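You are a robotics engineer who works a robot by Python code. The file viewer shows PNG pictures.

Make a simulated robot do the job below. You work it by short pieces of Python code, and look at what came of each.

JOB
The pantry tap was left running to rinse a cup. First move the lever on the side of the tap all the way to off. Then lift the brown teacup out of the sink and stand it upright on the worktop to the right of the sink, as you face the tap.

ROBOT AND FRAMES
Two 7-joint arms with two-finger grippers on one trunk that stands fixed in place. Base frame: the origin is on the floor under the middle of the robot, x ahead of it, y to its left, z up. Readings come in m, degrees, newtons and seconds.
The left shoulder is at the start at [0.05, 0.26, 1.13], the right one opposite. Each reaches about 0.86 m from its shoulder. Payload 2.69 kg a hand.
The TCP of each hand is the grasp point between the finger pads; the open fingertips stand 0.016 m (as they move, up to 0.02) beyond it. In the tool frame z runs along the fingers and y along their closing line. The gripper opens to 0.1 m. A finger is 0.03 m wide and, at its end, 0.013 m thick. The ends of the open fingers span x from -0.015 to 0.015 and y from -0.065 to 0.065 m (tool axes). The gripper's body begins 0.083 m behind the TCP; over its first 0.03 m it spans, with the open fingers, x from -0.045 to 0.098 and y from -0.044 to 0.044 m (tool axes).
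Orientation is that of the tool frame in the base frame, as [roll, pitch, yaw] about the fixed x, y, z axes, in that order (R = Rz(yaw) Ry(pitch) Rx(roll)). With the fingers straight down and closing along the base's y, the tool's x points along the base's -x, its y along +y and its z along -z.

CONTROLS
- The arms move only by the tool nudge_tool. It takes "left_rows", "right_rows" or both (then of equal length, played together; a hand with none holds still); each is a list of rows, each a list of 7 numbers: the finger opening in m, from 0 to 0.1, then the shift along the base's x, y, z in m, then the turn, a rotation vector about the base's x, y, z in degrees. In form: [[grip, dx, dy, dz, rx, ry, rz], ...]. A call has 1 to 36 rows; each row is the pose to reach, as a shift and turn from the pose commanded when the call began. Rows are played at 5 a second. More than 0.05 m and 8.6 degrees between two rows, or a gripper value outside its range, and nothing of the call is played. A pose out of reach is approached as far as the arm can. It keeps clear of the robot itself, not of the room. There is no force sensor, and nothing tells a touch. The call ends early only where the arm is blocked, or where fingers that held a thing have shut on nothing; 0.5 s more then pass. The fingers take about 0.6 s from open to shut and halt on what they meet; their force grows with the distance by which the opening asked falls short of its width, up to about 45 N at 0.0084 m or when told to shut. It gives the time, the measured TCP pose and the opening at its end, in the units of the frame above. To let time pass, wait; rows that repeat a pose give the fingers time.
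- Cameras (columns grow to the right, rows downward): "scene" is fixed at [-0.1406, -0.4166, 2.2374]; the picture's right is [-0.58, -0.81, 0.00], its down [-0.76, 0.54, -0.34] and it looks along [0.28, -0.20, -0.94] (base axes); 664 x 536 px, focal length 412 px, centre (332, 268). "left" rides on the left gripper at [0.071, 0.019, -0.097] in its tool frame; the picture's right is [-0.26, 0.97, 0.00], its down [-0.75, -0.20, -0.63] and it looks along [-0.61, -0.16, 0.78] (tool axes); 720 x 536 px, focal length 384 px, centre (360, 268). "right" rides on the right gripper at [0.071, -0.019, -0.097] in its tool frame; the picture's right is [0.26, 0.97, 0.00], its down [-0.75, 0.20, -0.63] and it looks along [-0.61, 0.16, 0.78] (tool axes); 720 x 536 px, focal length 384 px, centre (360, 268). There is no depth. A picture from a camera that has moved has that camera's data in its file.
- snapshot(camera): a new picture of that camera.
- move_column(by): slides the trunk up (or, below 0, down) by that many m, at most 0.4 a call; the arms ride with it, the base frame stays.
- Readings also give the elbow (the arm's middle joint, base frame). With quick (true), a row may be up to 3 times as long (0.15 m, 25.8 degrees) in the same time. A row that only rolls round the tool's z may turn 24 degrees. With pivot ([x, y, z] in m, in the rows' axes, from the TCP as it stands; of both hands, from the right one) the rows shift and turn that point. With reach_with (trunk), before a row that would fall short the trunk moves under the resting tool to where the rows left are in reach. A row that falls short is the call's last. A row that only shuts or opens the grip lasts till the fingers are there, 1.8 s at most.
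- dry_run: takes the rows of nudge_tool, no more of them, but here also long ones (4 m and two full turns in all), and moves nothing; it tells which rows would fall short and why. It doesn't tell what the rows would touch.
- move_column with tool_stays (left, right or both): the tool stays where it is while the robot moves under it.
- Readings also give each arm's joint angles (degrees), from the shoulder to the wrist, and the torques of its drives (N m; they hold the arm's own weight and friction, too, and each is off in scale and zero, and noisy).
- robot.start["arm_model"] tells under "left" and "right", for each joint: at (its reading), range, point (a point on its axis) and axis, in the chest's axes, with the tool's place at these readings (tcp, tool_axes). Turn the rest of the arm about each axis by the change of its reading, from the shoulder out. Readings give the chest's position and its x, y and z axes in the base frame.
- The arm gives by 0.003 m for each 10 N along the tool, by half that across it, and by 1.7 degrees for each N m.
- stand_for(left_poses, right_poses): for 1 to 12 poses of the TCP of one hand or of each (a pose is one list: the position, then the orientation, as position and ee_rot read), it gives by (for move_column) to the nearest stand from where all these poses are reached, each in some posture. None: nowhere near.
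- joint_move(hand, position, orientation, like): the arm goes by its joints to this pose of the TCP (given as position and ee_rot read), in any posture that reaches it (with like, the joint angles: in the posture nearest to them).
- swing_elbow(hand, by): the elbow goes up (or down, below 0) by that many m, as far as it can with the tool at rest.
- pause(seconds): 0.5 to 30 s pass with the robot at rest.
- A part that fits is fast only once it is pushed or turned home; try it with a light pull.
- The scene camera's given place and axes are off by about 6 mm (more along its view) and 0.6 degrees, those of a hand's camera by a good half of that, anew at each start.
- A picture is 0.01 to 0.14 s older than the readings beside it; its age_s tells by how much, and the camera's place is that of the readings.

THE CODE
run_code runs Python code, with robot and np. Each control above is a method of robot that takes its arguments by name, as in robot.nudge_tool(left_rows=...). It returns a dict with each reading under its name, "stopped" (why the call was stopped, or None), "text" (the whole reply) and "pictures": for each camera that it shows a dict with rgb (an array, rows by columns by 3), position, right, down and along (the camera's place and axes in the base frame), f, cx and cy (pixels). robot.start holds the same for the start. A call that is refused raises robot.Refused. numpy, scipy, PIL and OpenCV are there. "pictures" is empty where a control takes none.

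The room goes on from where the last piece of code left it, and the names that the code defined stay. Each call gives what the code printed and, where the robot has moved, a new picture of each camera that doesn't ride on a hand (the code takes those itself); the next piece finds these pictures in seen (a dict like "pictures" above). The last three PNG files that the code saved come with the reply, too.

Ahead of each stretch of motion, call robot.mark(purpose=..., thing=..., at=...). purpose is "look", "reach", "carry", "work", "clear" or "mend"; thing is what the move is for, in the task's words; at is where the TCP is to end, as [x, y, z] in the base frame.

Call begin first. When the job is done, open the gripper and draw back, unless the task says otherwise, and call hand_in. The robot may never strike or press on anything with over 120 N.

Request:
begin()

```text
The code runs in /workdir/runs/start0.
t: 0.0
left_position: [0.4446, -0.0243, 1.2444]
left_ee_rot: [-180.0, 0.0, -180.0]
left_width: 0.1
left_joint angles: [124.9, 0.6, -83.0, 60.9, -61.2, 111.7, -111.7]
left_joint torques: [16.67, 3.07, 4.85, -2.25, -0.07, 0.11, 0.14]
left_elbow: [0.3185, 0.2436, 1.323]
right_position: [0.347, -0.4044, 1.2233]
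right_ee_rot: [179.9, 0.0, -179.9]
right_width: 0.1
right_joint angles: [2.0, 127.5, 24.7, 100.9, 133.3, -104.0, 24.3]
right_joint torques: [6.2, 9.48, 5.11, -4.14, -0.02, 0.02, -0.01]
right_elbow: [0.0607, -0.5162, 1.3379]
trunk travel left (down, up): [-0.188, 0.135]
chest position: [0.0002, -0.0011, 1.129]
chest axes: [[1.0, 0.0, 0.0], [0.0, 1.0, 0.0], [0.0, 0.0, 1.0]]
at 0 s; pictures: scene
```

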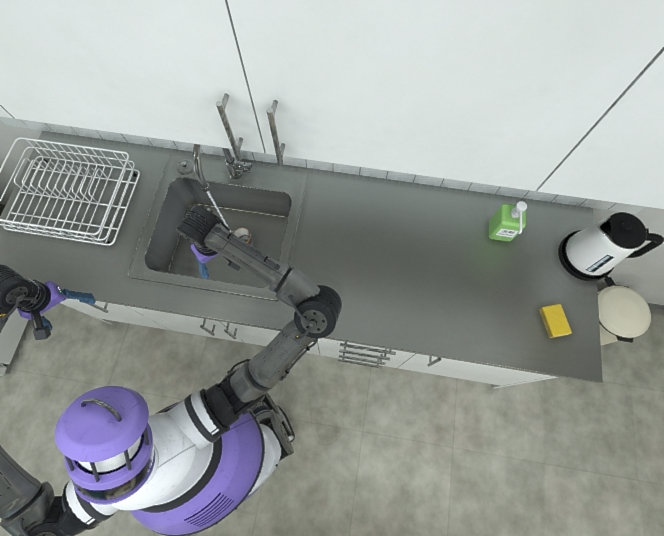

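```python
from PIL import Image
import cv2
print(robot.start.keys())
print(robot.start['arm_model'])
def snap(c,name=None,scale=1):
    r=robot.snapshot(camera=c)
    p=r['pictures'][c]
    im=Image.fromarray(p['rgb'])
    if scale!=1: im=im.resize((im.width*scale,im.height*scale),Image.LANCZOS)
    im.save((name or c)+'.png')
    return p
R0=snap('right',scale=2);L0=snap('left');S0=robot.start['pictures']['scene']
for p in (R0,L0,S0): print({k:v for k,v in p.items() if k!='rgb'})
Image.fromarray(S0['rgb']).crop((110,80,350,320)).resize((1200,1200),Image.LANCZOS).save('s.png')
```

```text
dict_keys(['stopped', 'text', 't', 'left_position', 'left_ee_rot', 'left_width', 'left_joint angles', 'left_joint torques', 'left_elbow', 'right_position', 'right_ee_rot', 'right_width', 'right_joint angles', 'right_joint torques', 'right_elbow', 'trunk travel left (down, up)', 'chest position', 'chest axes', 'pictures', 'arm_model'])
{'left': {'at': [124.89, 0.55, -82.98, 60.89, -61.17, 111.7, -111.72], 'range': [[-66.0, 170.0], [-23.0, 147.0], [-147.0, 147.0], [2.0, 144.0], [-164.0, 164.0], [-115.0, 115.0], [-172.0, 172.0]], 'point': [[0.05, 0.1914, 0.0], [0.05, 0.26, 0.0], [0.1312, 0.2609, 0.0566], [0.3194, 0.2433, 0.1909], [0.3697, 0.1648, 0.2378], [0.4447, -0.0228, 0.3185], [0.4447, -0.0229, 0.2635]], 'axis': [[0.0, -1.0, 0.0], [-0.5721, 0.0, 0.8202], [-0.8202, -0.0096, -0.572], [0.5687, -0.1223, -0.8134], [-0.3447, 0.8624, -0.3707], [0.9285, 0.3714, 0.0005], [-0.0008, 0.0008, 1.0]], 'slides': [False, False, False, False, False, False, False], 'tcp': [0.4448, -0.023, 0.1135], 'tool_axes': [[-1.0, -0.0014, -0.0008], [-0.0014, 1.0, -0.0008], [0.0008, -0.0008, -1.0]]}, 'right': {'at': [2.05, 127.46, 24.69, 100.92, 133.31, -104.0, 24.33], 'range': [[-66.0, 170.0], [-23.0, 147.0], [-147.0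, 147.0], [2.0, 144.0], [-164.0, 164.0], [-115.0, 115.0], [-172.0, 172.0]], 'point': [[0.05, -0.1914, 0.0], [0.05, -0.26, 0.0], [0.0479, -0.3386, 0.0602], [0.0608, -0.5169, 0.2078], [0.1543, -0.4906, 0.2459], [0.3466, -0.4036, 0.2986], [0.3466, -0.4036, 0.2436]], 'axis': [[0.0, -1.0, 0.0], [-0.9994, 0.0, -0.0357], [-0.0217, -0.7938, 0.6078], [-0.4432, 0.5525, 0.7059], [0.884, 0.3998, 0.2421], [0.412, -0.9112, 0.0002], [0.0003, -0.0001, -1.0]], 'slides': [False, False, False, False, False, False, False], 'tcp': [0.3467, -0.4036, 0.0936], 'tool_axes': [[-1.0, 0.0, -0.0003], [0.0, 1.0, -0.0001], [0.0003, -0.0001, -1.0]]}}
{'position': array([ 0.2755, -0.4227,  1.3203]), 'right': array([-2.577e-01,  9.663e-01,  8.000e-04]), 'down': array([0.7505, 0.1996, 0.63  ]), 'along': array([ 0.6086,  0.1629, -0.7766]), 'f': 384.0, 'cx': 360.0, 'cy': 268.0, 'age_s': 0.048}
{'position': array([ 0.374 , -0.0046,  1.3399]), 'right': array([2.574e-01, 9.663e-01, 3.000e-04]), 'down': array([ 0.7494, -0.1997,  0.6312]), 'along': array([ 0.61  , -0.1623, -0.7756]), 'f': 384.0, 'cx': 360.0, 'cy': 268.0, 'age_s': 0.024}
{'position': array([-0.1406, -0.4166,  2.2374]), 'right': array([-0.5801, -0.8145,  0.    ]), 'down': array([-0.7648,  0.5448, -0.3439]), 'along': array([ 0.2801, -0.1995, -0.939 ]), 'f': 412.0, 'cx': 332.0, 'cy': 268.0, 'age_s': 0.045}
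at 0 s; pictures: right.png, left.png, s.png
```

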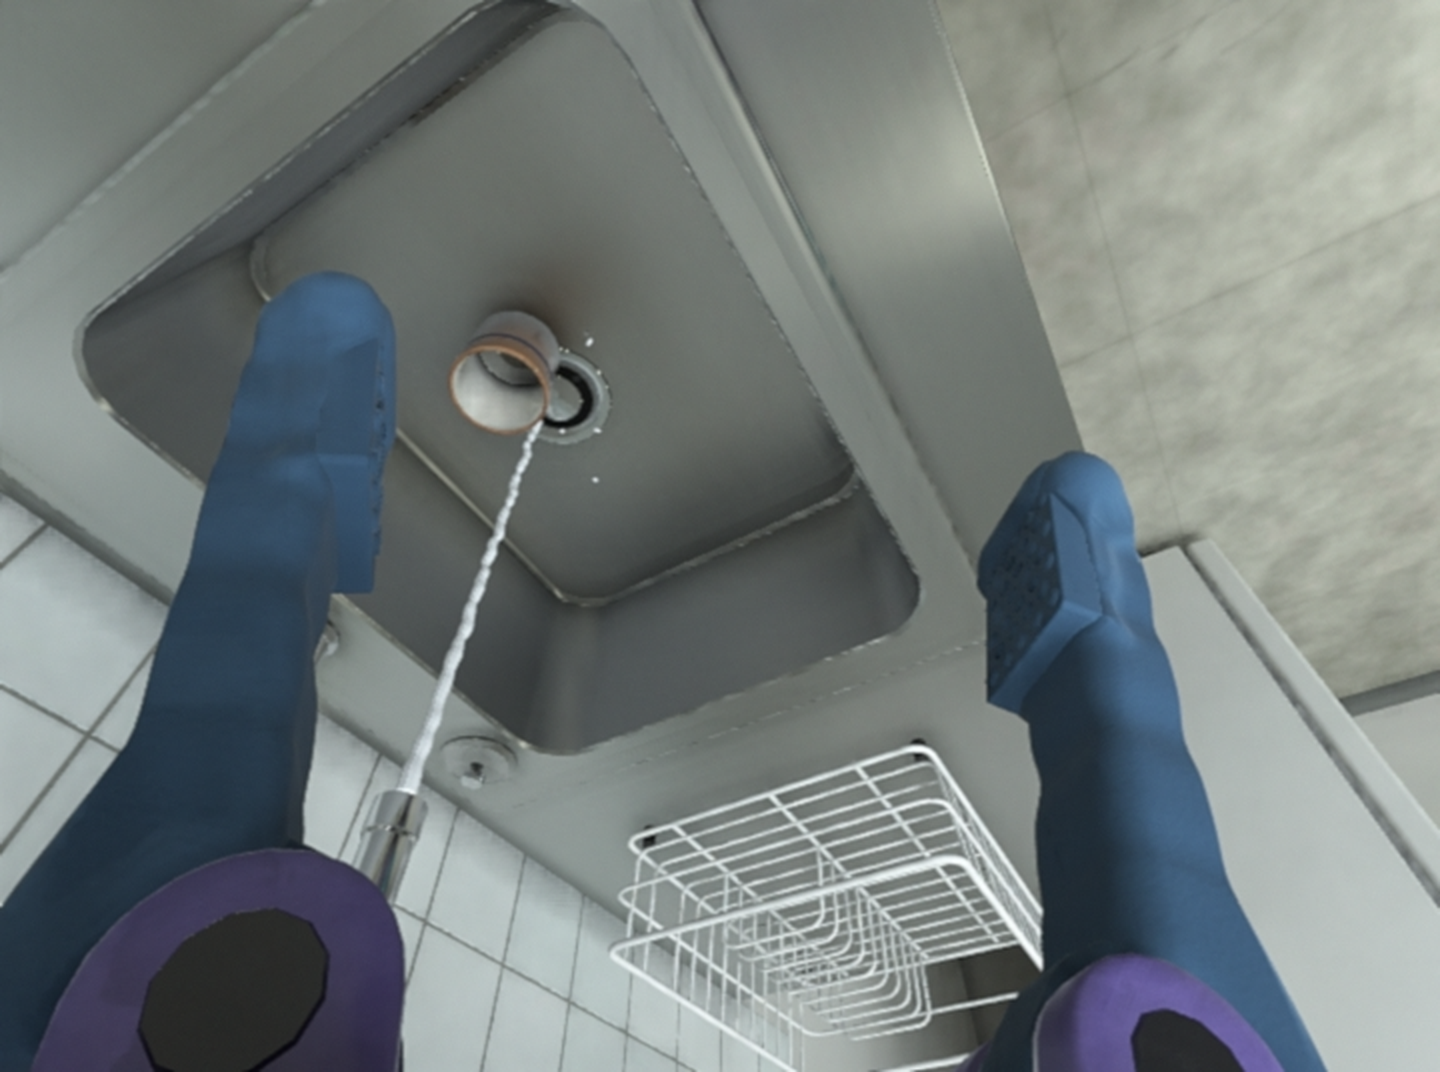

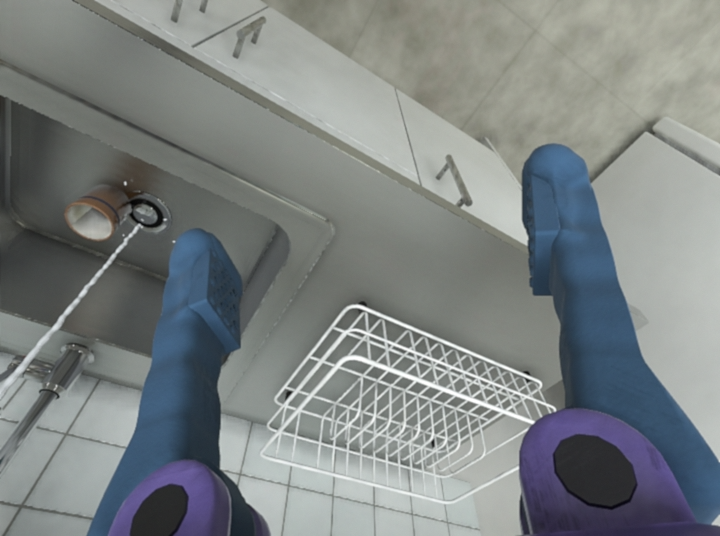

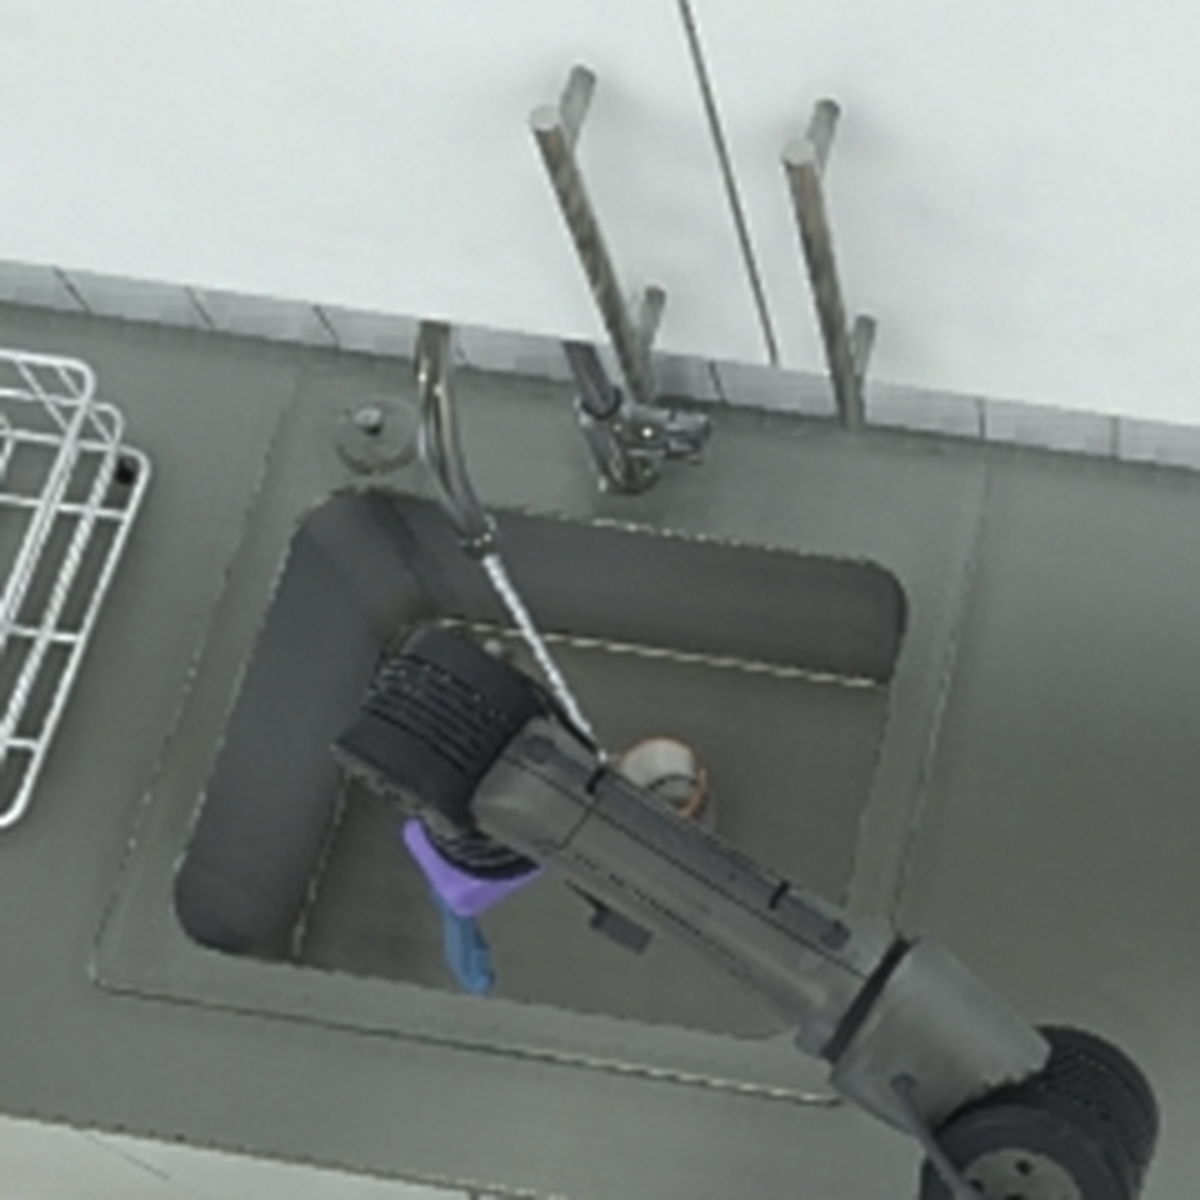

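```python
def ray(p,u,v):
    d=np.array(p['along'])+np.array(p['right'])*(u-p['cx'])/p['f']+np.array(p['down'])*(v-p['cy'])/p['f']
    return np.array(p['position']),d/np.linalg.norm(d)
def onz(p,u,v,z):
    o,d=ray(p,u,v); return o+d*(z-o[2])/d[2]
def tri(*obs):
    A=np.zeros((3,3));b=np.zeros(3)
    rs=[ray(*o) for o in obs]
    for o,d in rs:
        M=np.eye(3)-np.outer(d,d);A+=M;b+=M@o
    x=np.linalg.solve(A,b)
    return x,[round(float(np.linalg.norm(np.cross(x-o,d))),4) for o,d in rs]
def proj(p,x):
    d=np.array(x)-np.array(p['position'])
    z=d@np.array(p['along'])
    return np.array([p['cx']+p['f']*(d@np.array(p['right']))/z,p['cy']+p['f']*(d@np.array(p['down']))/z]).T
def crop(p,box,s,name,grid=True):
    im=Image.fromarray(p['rgb']).crop(box); im=im.resize((im.width*s,im.height*s),Image.BICUBIC)
    a=np.array(im)
    if grid:
        st=10 if s>=6 else (20 if s>=3 else 50)
        for u in range((box[0]//st+1)*st,box[2],st):
            x=int((u-box[0]+.5)*s); cv2.line(a,(x,0),(x,10),(255,255,0),1); cv2.putText(a,str(u),(x-12,24),0,.4,(255,255,0),1)
        for v in range((box[1]//st+1)*st,box[3],st):
            y=int((v-box[1]+.5)*s); cv2.line(a,(0,y),(10,y),(255,255,0),1); cv2.putText(a,str(v),(12,y+4),0,.4,(255,255,0),1)
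    Image.fromarray(a).save(name)
np.set_printoptions(precision=4,suppress=True)
crop(L0,(0,310,130,480),7,'a.png')
crop(S0,(180,130,270,200),12,'b.png')
crop(L0,(40,160,200,260),7,'c.png')
print('cup rim',tri((R0,250,193),(L0,90,220),(S0,242.4,236)))
print('drain',tri((R0,281,198),(L0,146,213)))
print('base',tri((L0,77,352),(S0,236,175)))
print('spout',tri((R0,200,398),(S0,206.5,189.5)))
print('knob',tri((R0,239,380),(S0,185,167)))
print('rack foot',tri((R0,459,373),(L0,362,304)))
```

```text
cup rim (array([ 0.5851, -0.5144,  0.8062]), [0.005, 0.0016, 0.0056])
drain (array([ 0.6212, -0.4705,  0.7376]), [0.0024, 0.0024])
base (array([ 0.7653, -0.6208,  0.9115]), [0.0008, 0.0008])
spout (array([ 0.6372, -0.4874,  1.11  ]), [0.0005, 0.0005])
knob (array([ 0.9106, -0.4819,  0.9056]), [0.0009, 0.0009])
rack foot (array([ 0.7784, -0.109 ,  0.9143]), [0.0004, 0.0004])
at 0 s; pictures: a.png, b.png, c.png
```

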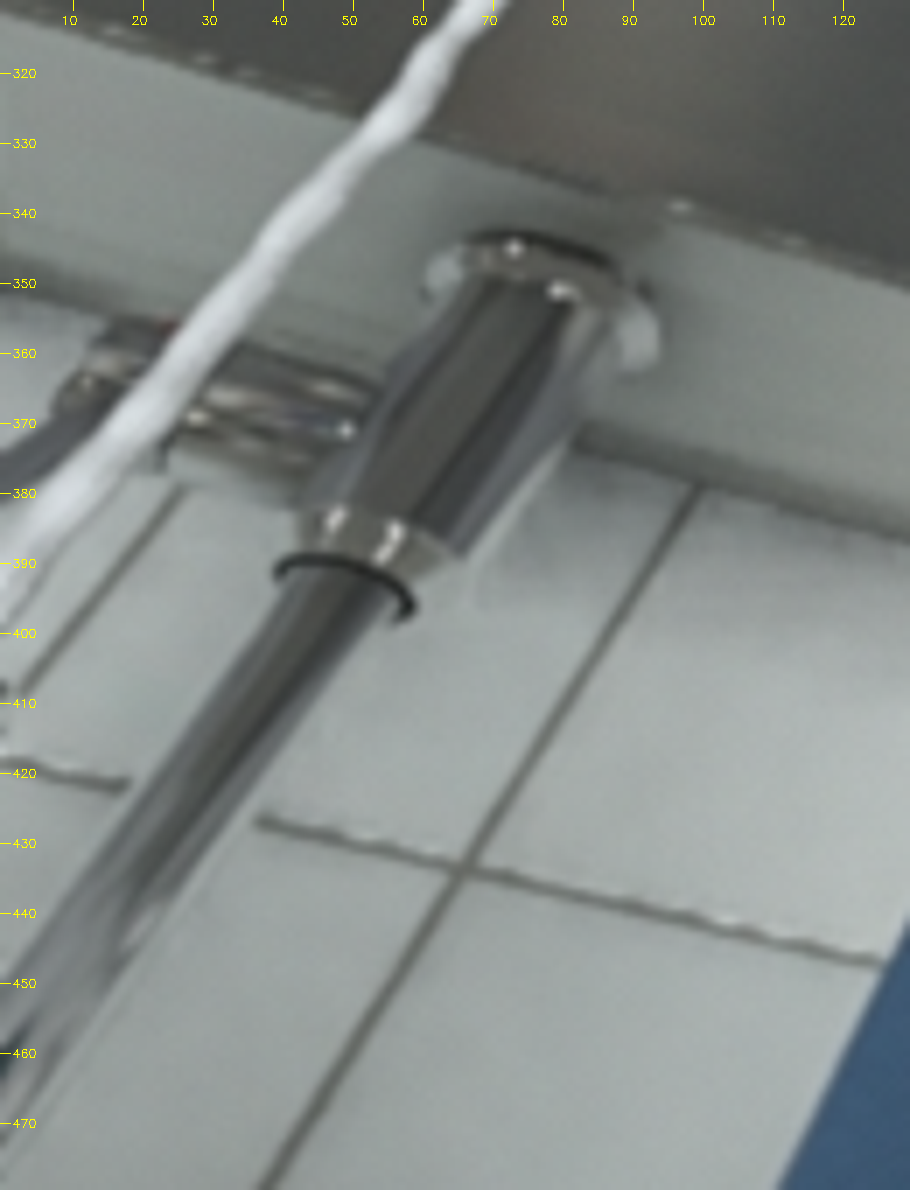

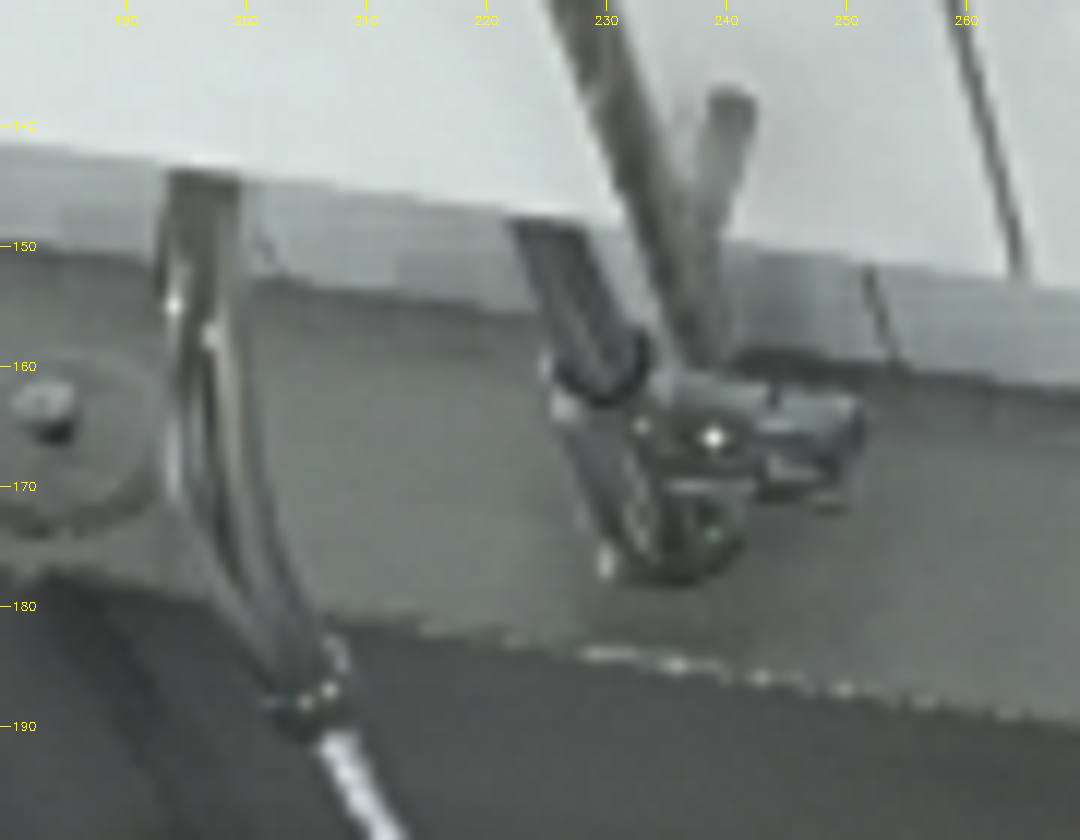

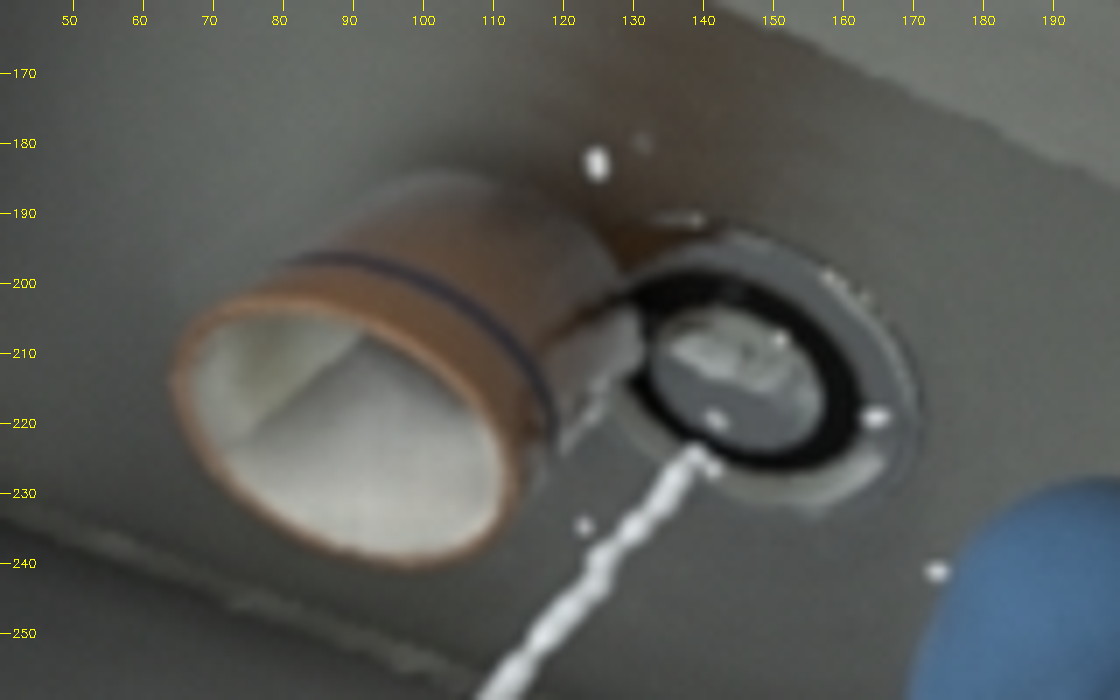

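```python
ZC=0.908
a=onz(S0,128.5,277,ZC);b=onz(S0,602,381,ZC);c=onz(S0,278,300.5,ZC);d=onz(S0,320,337,ZC)
print(a,c,np.degrees(np.arctan2(*(c-a)[1::-1])));print(d,b,np.degrees(np.arctan2(*(b-d)[1::-1])))
e=onz(R0,467,0,ZC);f=onz(R0,541,224,ZC);print(e,f,np.degrees(np.arctan2(*(e-f)[1::-1])))
e=onz(R0,347,0,ZC);f=onz(R0,489,285,ZC);print(e,f,np.degrees(np.arctan2(*(e-f)[1::-1])))
e=onz(L0,0,62,ZC);f=onz(L0,331,222,ZC);print(e,f,np.degrees(np.arctan2(*(e-f)[1::-1])))
e=onz(L0,110,0,ZC);f=onz(L0,525,247,ZC);print(e,f,np.degrees(np.arctan2(*(e-f)[1::-1])))
```

```text
[ 0.6318 -0.115   0.908 ] [ 0.2664 -0.4851  0.908 ] -134.63440556884515
[ 0.0847 -0.5294  0.908 ] [-0.5392 -1.1677  0.908 ] -134.34374884942235
[ 0.2799 -0.3234  0.908 ] [ 0.4704 -0.1333  0.908 ] -135.0641936270932
[ 0.3072 -0.4258  0.908 ] [ 0.5814 -0.1493  0.908 ] -134.75549379693558
[ 0.3611 -0.377   0.908 ] [ 0.6281 -0.1118  0.908 ] -135.19370977075533
[ 0.3454 -0.2361  0.908 ] [0.7364 0.1361 0.908 ] -136.4109705908137
at 0 s; pictures: none, as the robot has not moved
```

```python
U=np.array([-1,-1,0])/2**.5;W=np.array([1,-1,0])/2**.5;Z=np.array([0,0,1.])
C=np.stack([U,W,Z],1)
def B(u,w,z): return C@np.array([u,w,z],float)
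def K(x): return C.T@np.array(x)
def rect(p,z,ur,wr,res,name):
    us=np.arange(ur[0],ur[1],res);ws=np.arange(wr[1],wr[0],-res)
    uu,ww=np.meshgrid(us,ws)
    P=uu[...,None]*U+ww[...,None]*W+z*Z
    q=proj(p,P.reshape(-1,3)).reshape(len(ws),len(us),2).astype(np.float32)
    a=cv2.remap(p['rgb'],q[...,0],q[...,1],cv2.INTER_CUBIC)
    for u in np.arange(np.ceil(ur[0]*10)/10,ur[1],.1):
        x=int((u-ur[0])/res);cv2.line(a,(x,0),(x,a.shape[0]),(255,255,0),1);cv2.putText(a,'%.1f'%u,(x+2,14),0,.45,(255,0,0),1)
    for w in np.arange(np.ceil(wr[0]*10)/10,wr[1],.1):
        y=int((wr[1]-w)/res);cv2.line(a,(0,y),(a.shape[1],y),(255,255,0),1);cv2.putText(a,'%.1f'%w,(2,y-2),0,.45,(255,0,0),1)
    Image.fromarray(a).save(name)
rect(S0,ZC,(-.5,.8),(.4,1.15),.001,'a.png')
rect(R0,ZC,(-.5,.4),(.4,1.15),.001,'b.png')
print('hub end',K(tri((L0,14,364),(S0,249,166.5))[0]),tri((L0,14,364),(S0,249,166.5))[1])
print('ring',K(tri((L0,48.5,395),(S0,229.5,159))[0]))
crop(L0,(0,340,70,440),11,'c.png')
```

```text
hub end [-0.0399  0.9871  0.9628] [0.0055, 0.0055]
ring [-0.1063  0.9882  0.9946]
at 0 s; pictures: a.png, b.png, c.png
```

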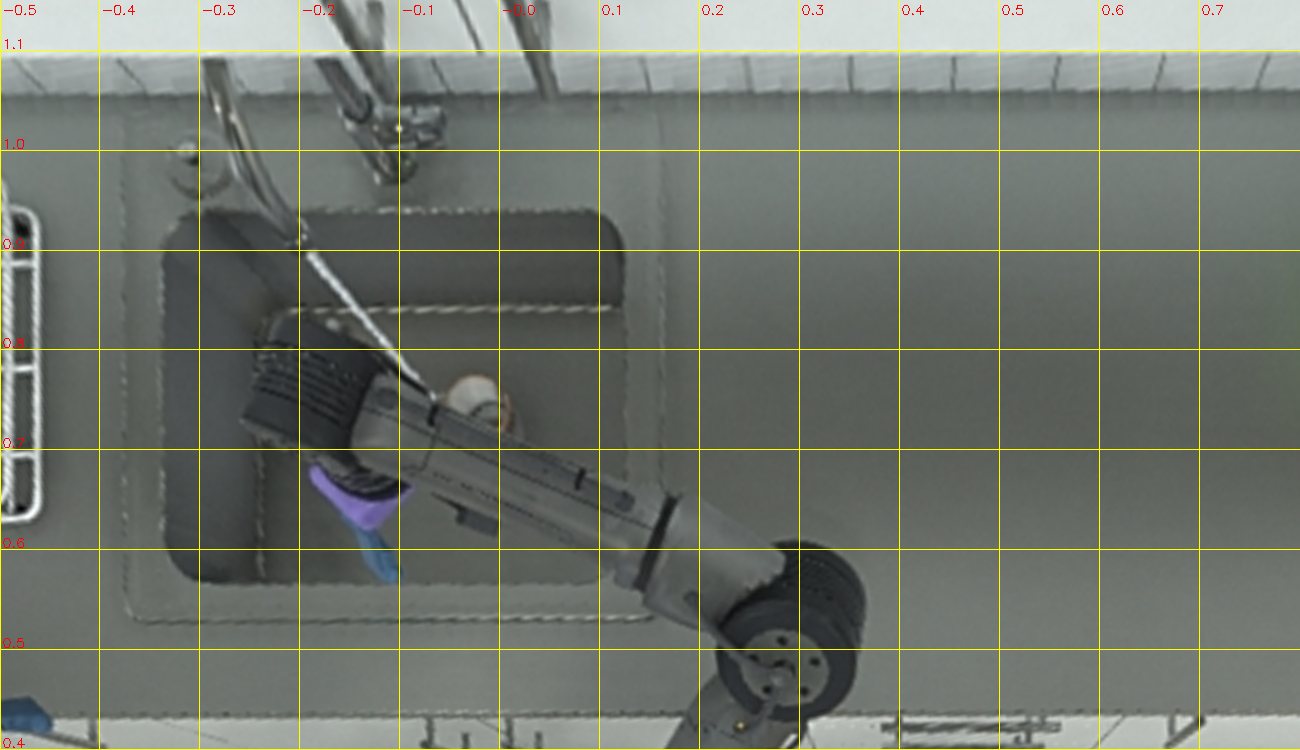

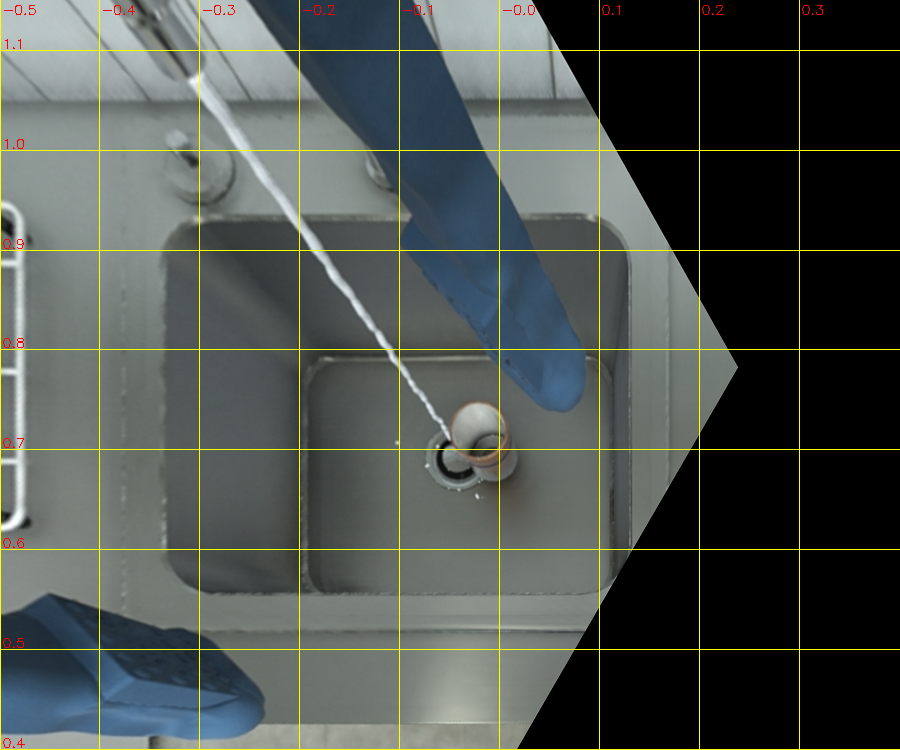

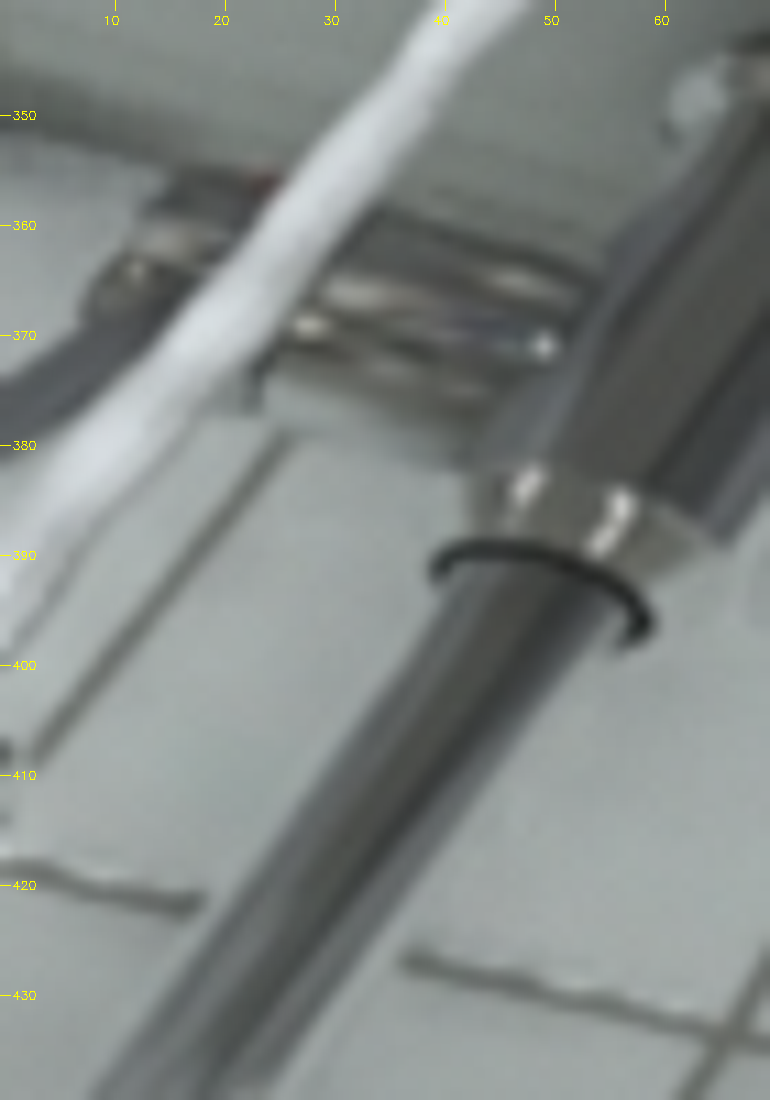

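```python
from scipy.spatial.transform import Rotation as Rot, Slerp
from scipy.interpolate import CubicSpline, PchipInterpolator
def ori(a,t,roll=0):
    a,t=np.radians([a,t]);h=np.cos(a)*W-np.sin(a)*U
    z=np.sin(t)*h-np.cos(t)*Z;x=-np.cos(t)*h-np.sin(t)*Z
    return Rot.from_matrix(np.stack([x,np.cross(z,x),z],1))*Rot.from_euler('z',roll,degrees=True)
st=robot.start
cmd={'p':np.array(st['right_position']),'R':Rot.from_euler('xyz',st['right_ee_rot'],degrees=True),'g':0.1}
def plan(wps,v=0.035,wv=6.5,ease=True):
    # smooth path through the waypoints (position, rotation, grip)
    P=np.array([cmd['p']]+[w[0] for w in wps]);Rs=[cmd['R']]+[w[1] for w in wps];G=np.array([cmd['g']]+[w[2] for w in wps])
    RV=np.array([(r*cmd['R'].inv()).as_rotvec(degrees=True) for r in Rs])
    seg=[max(np.linalg.norm(P[i+1]-P[i])/v,np.degrees((Rs[i+1]*Rs[i].inv()).magnitude())/wv,0.3) for i in range(len(wps))]
    s=np.r_[0,np.cumsum(seg)]
    f=PchipInterpolator(s,np.c_[G,P-P[0],RV])
    n=int(np.ceil(s[-1]*1.05))+(2 if ease else 0)
    wt=np.ones(n)
    if ease and n>=4: wt[0]=wt[-1]=.35;wt[1]=wt[-2]=.75
    ss=np.cumsum(wt)/wt.sum()*s[-1]
    rows=f(np.minimum(ss,s[-1]));rows[:,0]=np.clip(rows[:,0],0,.1)
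    return rows.tolist()
def show(r):
    print('t',r['t'],'stopped',r['stopped'],'uwz',K(r['right_position']),'rot',r['right_ee_rot'],'w',r['right_width'])
    print(' q',r['right_joint angles'],'tau',r['right_joint torques'],'elbow',K(r['right_elbow']),'chest',r['chest position'])
def go(rows):
    global last
    r=robot.nudge_tool(right_rows=rows);last=r
    e=np.array(rows[-1])
    cmd['p']=cmd['p']+e[1:4];cmd['R']=Rot.from_rotvec(e[4:7],degrees=True)*cmd['R'];cmd['g']=e[0]
    show(r)
    print(' err uwz',K(np.array(r['right_position'])-cmd['p']),np.degrees((Rot.from_euler('xyz',r['right_ee_rot'],degrees=True)*cmd['R'].inv()).magnitude()))
    if r['stopped']: print(r['text'])
    return r
print(K(cmd['p']))
rows=plan([(B(.07,.86,1.10),ori(20,52),0.1),(B(.05,.985,1.03),ori(20,52),0.0),(B(-.03,.985,1.04),ori(20,52),0.0)])
print(len(rows));print(robot.dry_run(right_rows=rows)['text'])
```

```text
[0.0406 0.5313 1.2233]
20
every row is in reach
at 0 s; pictures: scene
```

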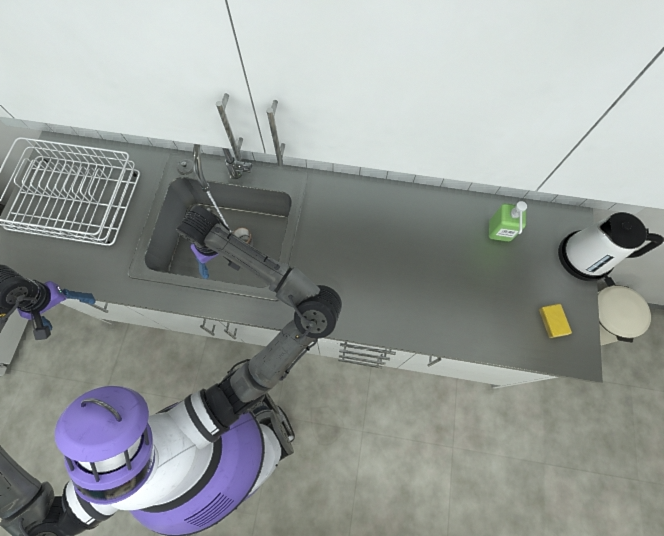

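```python
tgt=B(.06,.86,1.085)
robot.mark(purpose='reach',thing='lever on the side of the tap',at=tgt.tolist())
rows=plan([(tgt,ori(20,52),0.05)])
r=go(rows)
R1=robot.snapshot(camera='right')['pictures']['right']
crop(R1,(0,0,720,536),2,'a.png')
```

```text
t 3.3 stopped None uwz [0.0601 0.8584 1.0836] rot [179.9, 52.1, 154.9] w 0.0488
 q [-16.4, 107.7, 12.8, 88.0, 74.9, -42.2, 42.5] tau [9.22, 14.09, 7.51, -1.84, -0.44, 0.71, -0.03] elbow [0.3379 0.4743 1.224 ] chest [0.0002, -0.0011, 1.129]
 err uwz [ 0.0001 -0.0016 -0.0014] 0.1192855295991527
at 3 s; pictures: scene, a.png
```

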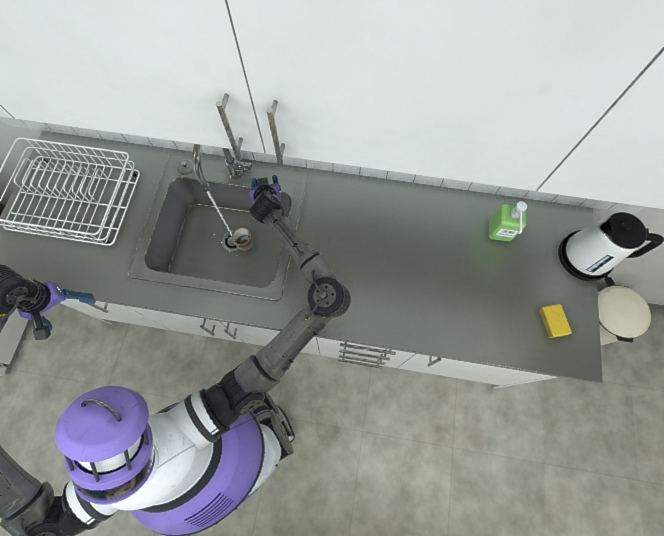

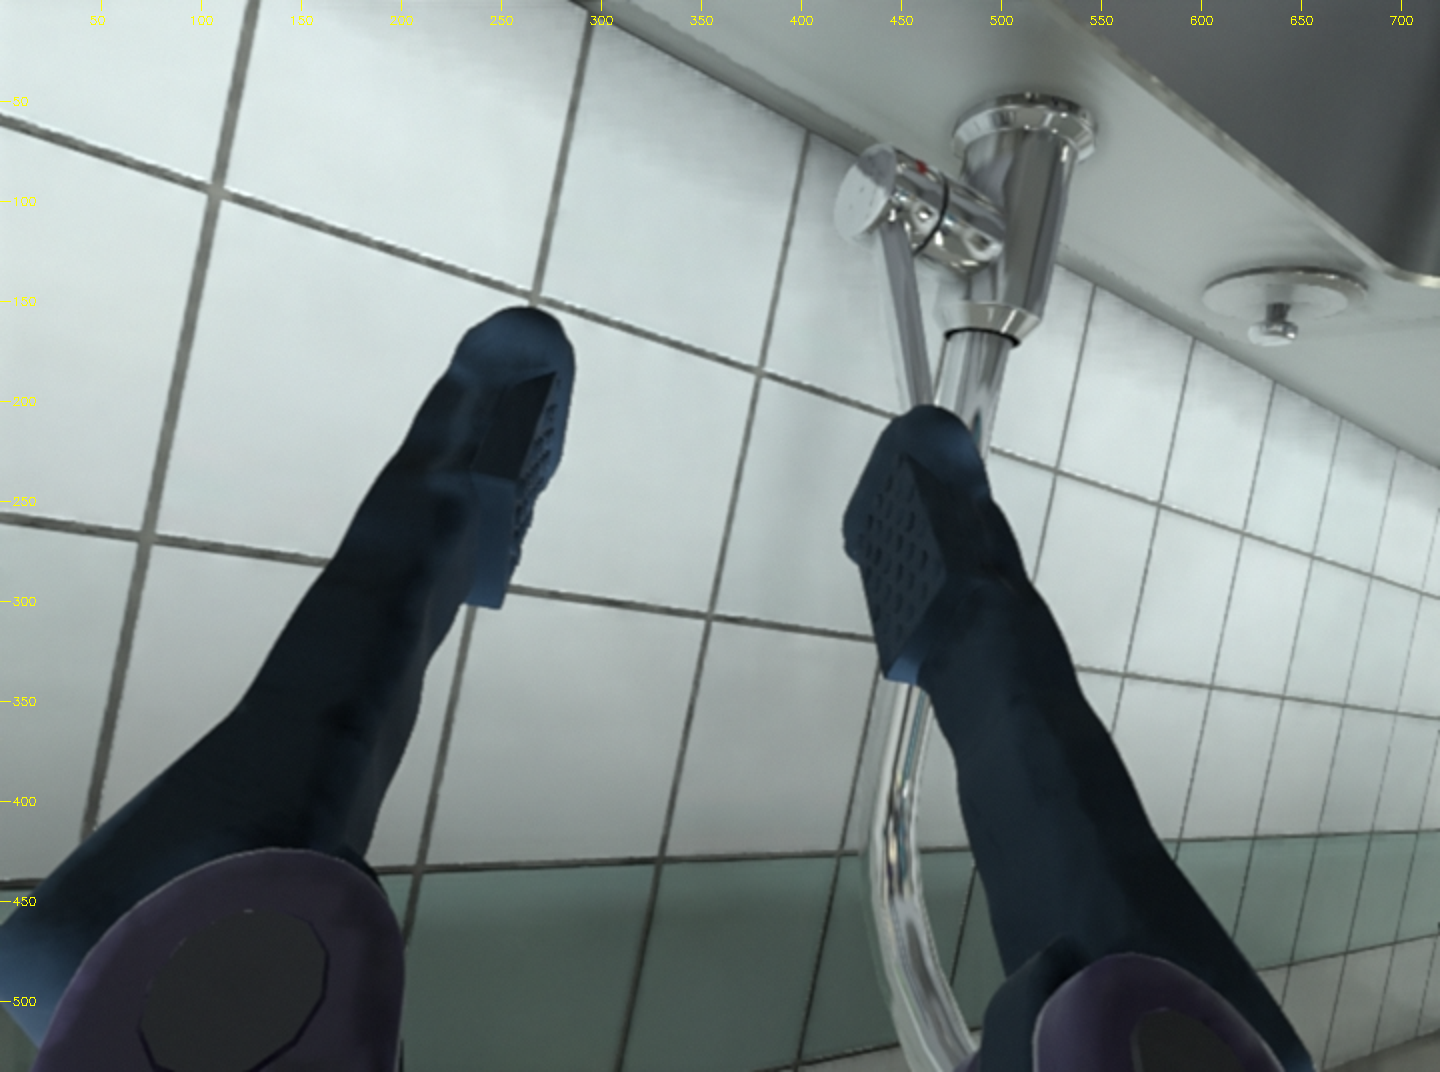

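```python
def avg(c,n=6):
    ps=[robot.snapshot(camera=c)['pictures'][c] for i in range(n)]
    p=dict(ps[0]);p['rgb']=np.mean([q['rgb'] for q in ps],0).round().astype(np.uint8);return p
S1=avg('scene');L1=avg('left');R1=avg('right',3)
crop(R1,(400,35,560,225),6,'a.png')
crop(S1,(215,145,265,190),20,'b.png')
crop(L1,(0,340,70,440),11,'c.png')
```

```text
at 3 s; pictures: a.png, b.png, c.png
```

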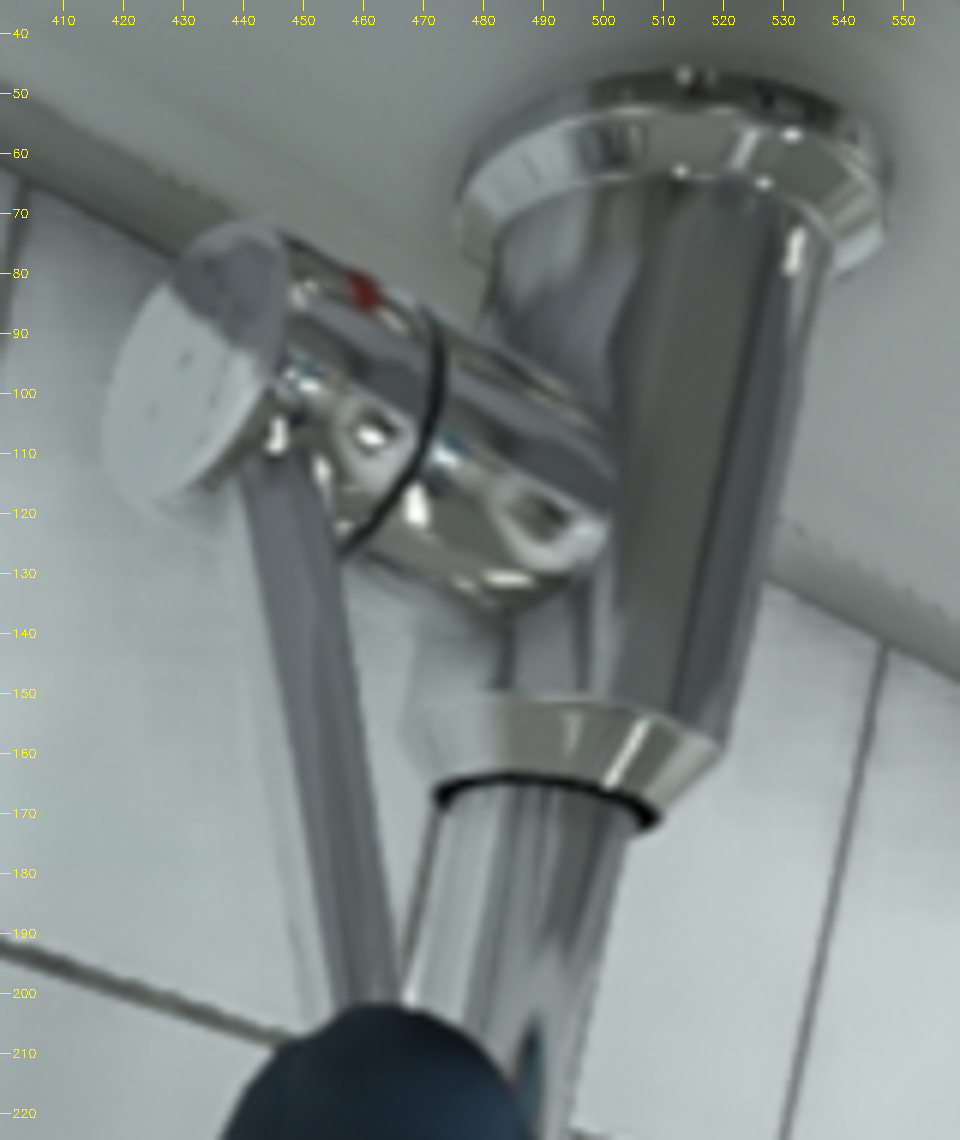

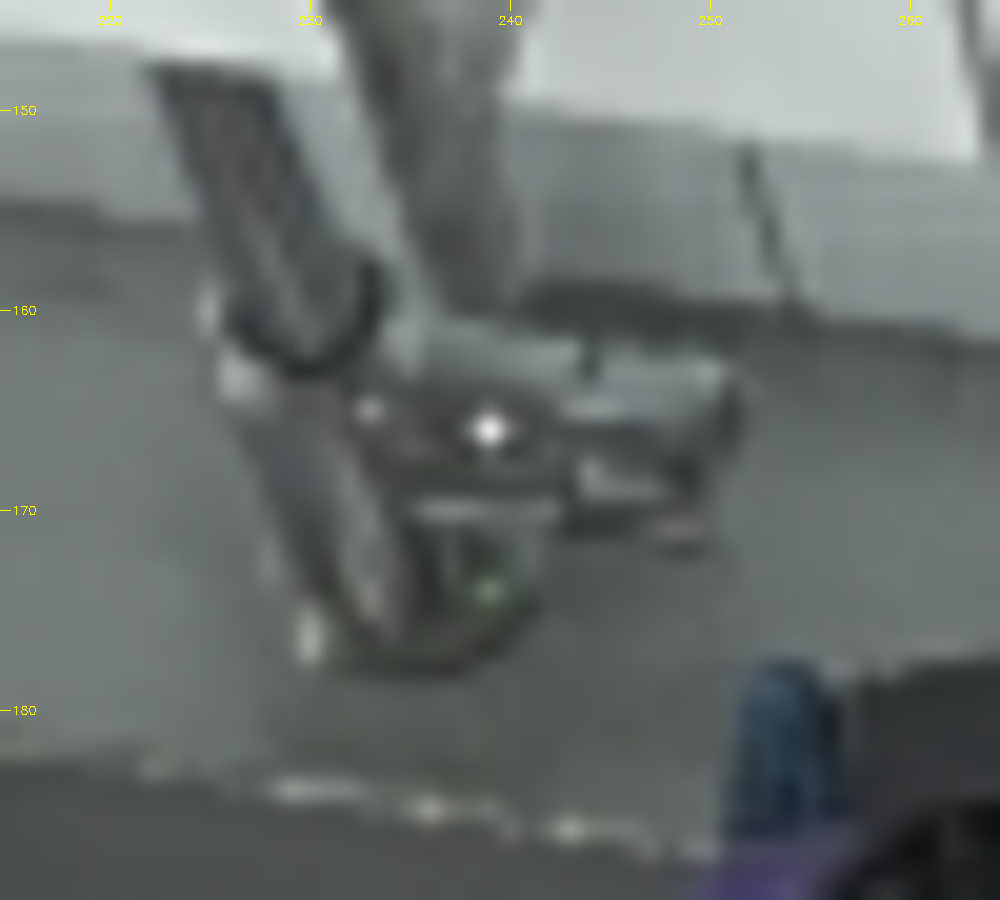

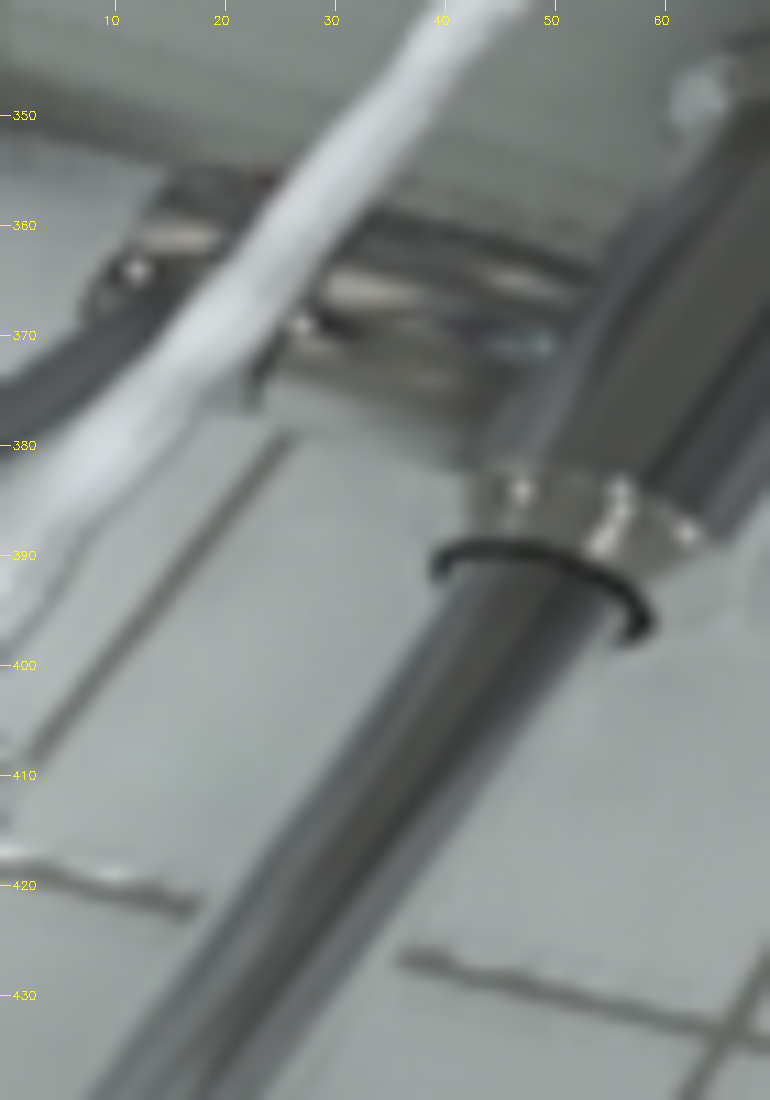

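```python
def T(*o):
    x,e=tri(*o);return K(x),e
def onk(p,u,v,ax,val):
    o,d=ray(p,u,v);o=K(o);d=K(d);return o+d*(val-o[ax])/d[ax]
print('red',T((R1,460,83),(L1,24,355.7)),T((R1,460,83),(L1,24,355.7),(S1,247,171)))
print('ring',T((R1,490.5,169.5),(L1,48.8,394.3)),T((R1,490.5,169.5),(L1,48.8,394.3),(S1,229.7,159.3)))
print('base',T((R1,511.5,70),(L1,77,354)),T((R1,511.5,70),(L1,77,354),(S1,235,172)))
print('knob',T((R1,636,166),(R0,237,389)),T((R1,636,166),(R0,237,389),(S1,183.3,163)))
for w in (.975,.98,.985):
    print('hub end',onk(R1,431.5,96,1,w),'seam',onk(R1,459,106,1,w))
def plane(p,a,b):
    o,d1=ray(p,*a);_,d2=ray(p,*b);n=np.cross(d1,d2);n/=np.linalg.norm(n);return K(n),n@o
n1,c1=plane(R1,(444.5,130),(456.5,195));n2,c2=plane(L1,(10,369),(0,374.5))
d=np.cross(n1,n2);d/=np.linalg.norm(d);print(n1,n2,d)
for u in (-.035,-.04,-.045):
    a=onk(R1,444.5,130,0,u);b=onk(R1,456.5,195,0,u);print(a,b,np.degrees(np.arctan2(-(b-a)[1],(b-a)[2])))
print('scene tip',onk(S1,244,168,0,-.04),onk(S1,240,170,0,-.04))
```

```text
red (array([-0.0466,  0.9608,  0.9529]), [0.0021, 0.0021]) (array([-0.0486,  0.9705,  0.951 ]), [0.0067, 0.0043, 0.0075])
ring (array([-0.106 ,  0.9764,  0.9937]), [0.0027, 0.0027]) (array([-0.1076,  0.9839,  0.9929]), [0.0063, 0.003, 0.0058])
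base (array([-0.1051,  0.9752,  0.9148]), [0.0035, 0.0035]) (array([-0.1065,  0.983 ,  0.9131]), [0.0075, 0.0025, 0.0065])
knob (array([-0.2938,  0.9687,  0.9329]), [0.0026, 0.0026]) (array([-0.3015,  0.9788,  0.9291]), [0.0072, 0.0014, 0.0073])
hub end [-0.0361  0.975   0.9599] seam [-0.062  0.975  0.957]
hub end [-0.0396  0.98    0.957 ] seam [-0.066   0.98    0.9541]
hub end [-0.043   0.985   0.9541] seam [-0.07    0.985   0.9511]
[0.645  0.6724 0.3632] [ 0.8063 -0.4507 -0.3831] [-0.0942  0.5416 -0.8354]
[-0.035   0.951   0.9899] [-0.035   0.9269  1.0346] 28.378864592914407
[-0.04    0.9576  0.9867] [-0.04    0.9326  1.0328] 28.378864592914532
[-0.045   0.9641  0.9835] [-0.045   0.9384  1.0311] 28.37886459291438
scene tip [-0.04    0.9462  1.0215] [-0.04    0.9167  1.0534]
at 3 s; pictures: none, as the robot has not moved
```

```python
tgt=B(-.03,.883,1.018)
robot.mark(purpose='reach',thing='lever on the side of the tap',at=tgt.tolist())
rows=plan([(tgt,ori(17,68),0.0)],v=0.028)
r=go(rows)
R2=avg('right',3)
crop(R2,(0,0,720,536),2,'a.png')
```

```text
t 5.2 stopped None uwz [-0.0304  0.8818  1.0185] rot [-179.9, 68.1, 152.0] w 0.0002
 q [-51.7, 115.8, 30.5, 87.4, 25.1, -36.2, 98.3] tau [12.73, 7.84, 7.19, -2.1, -0.67, -0.19, 0.01] elbow [0.2633 0.5193 1.2111] chest [0.0001, -0.0011, 1.1289]
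 err uwz [-0.0004 -0.0012  0.0005] 0.14142134726242162
at 5 s; pictures: scene, a.png
```

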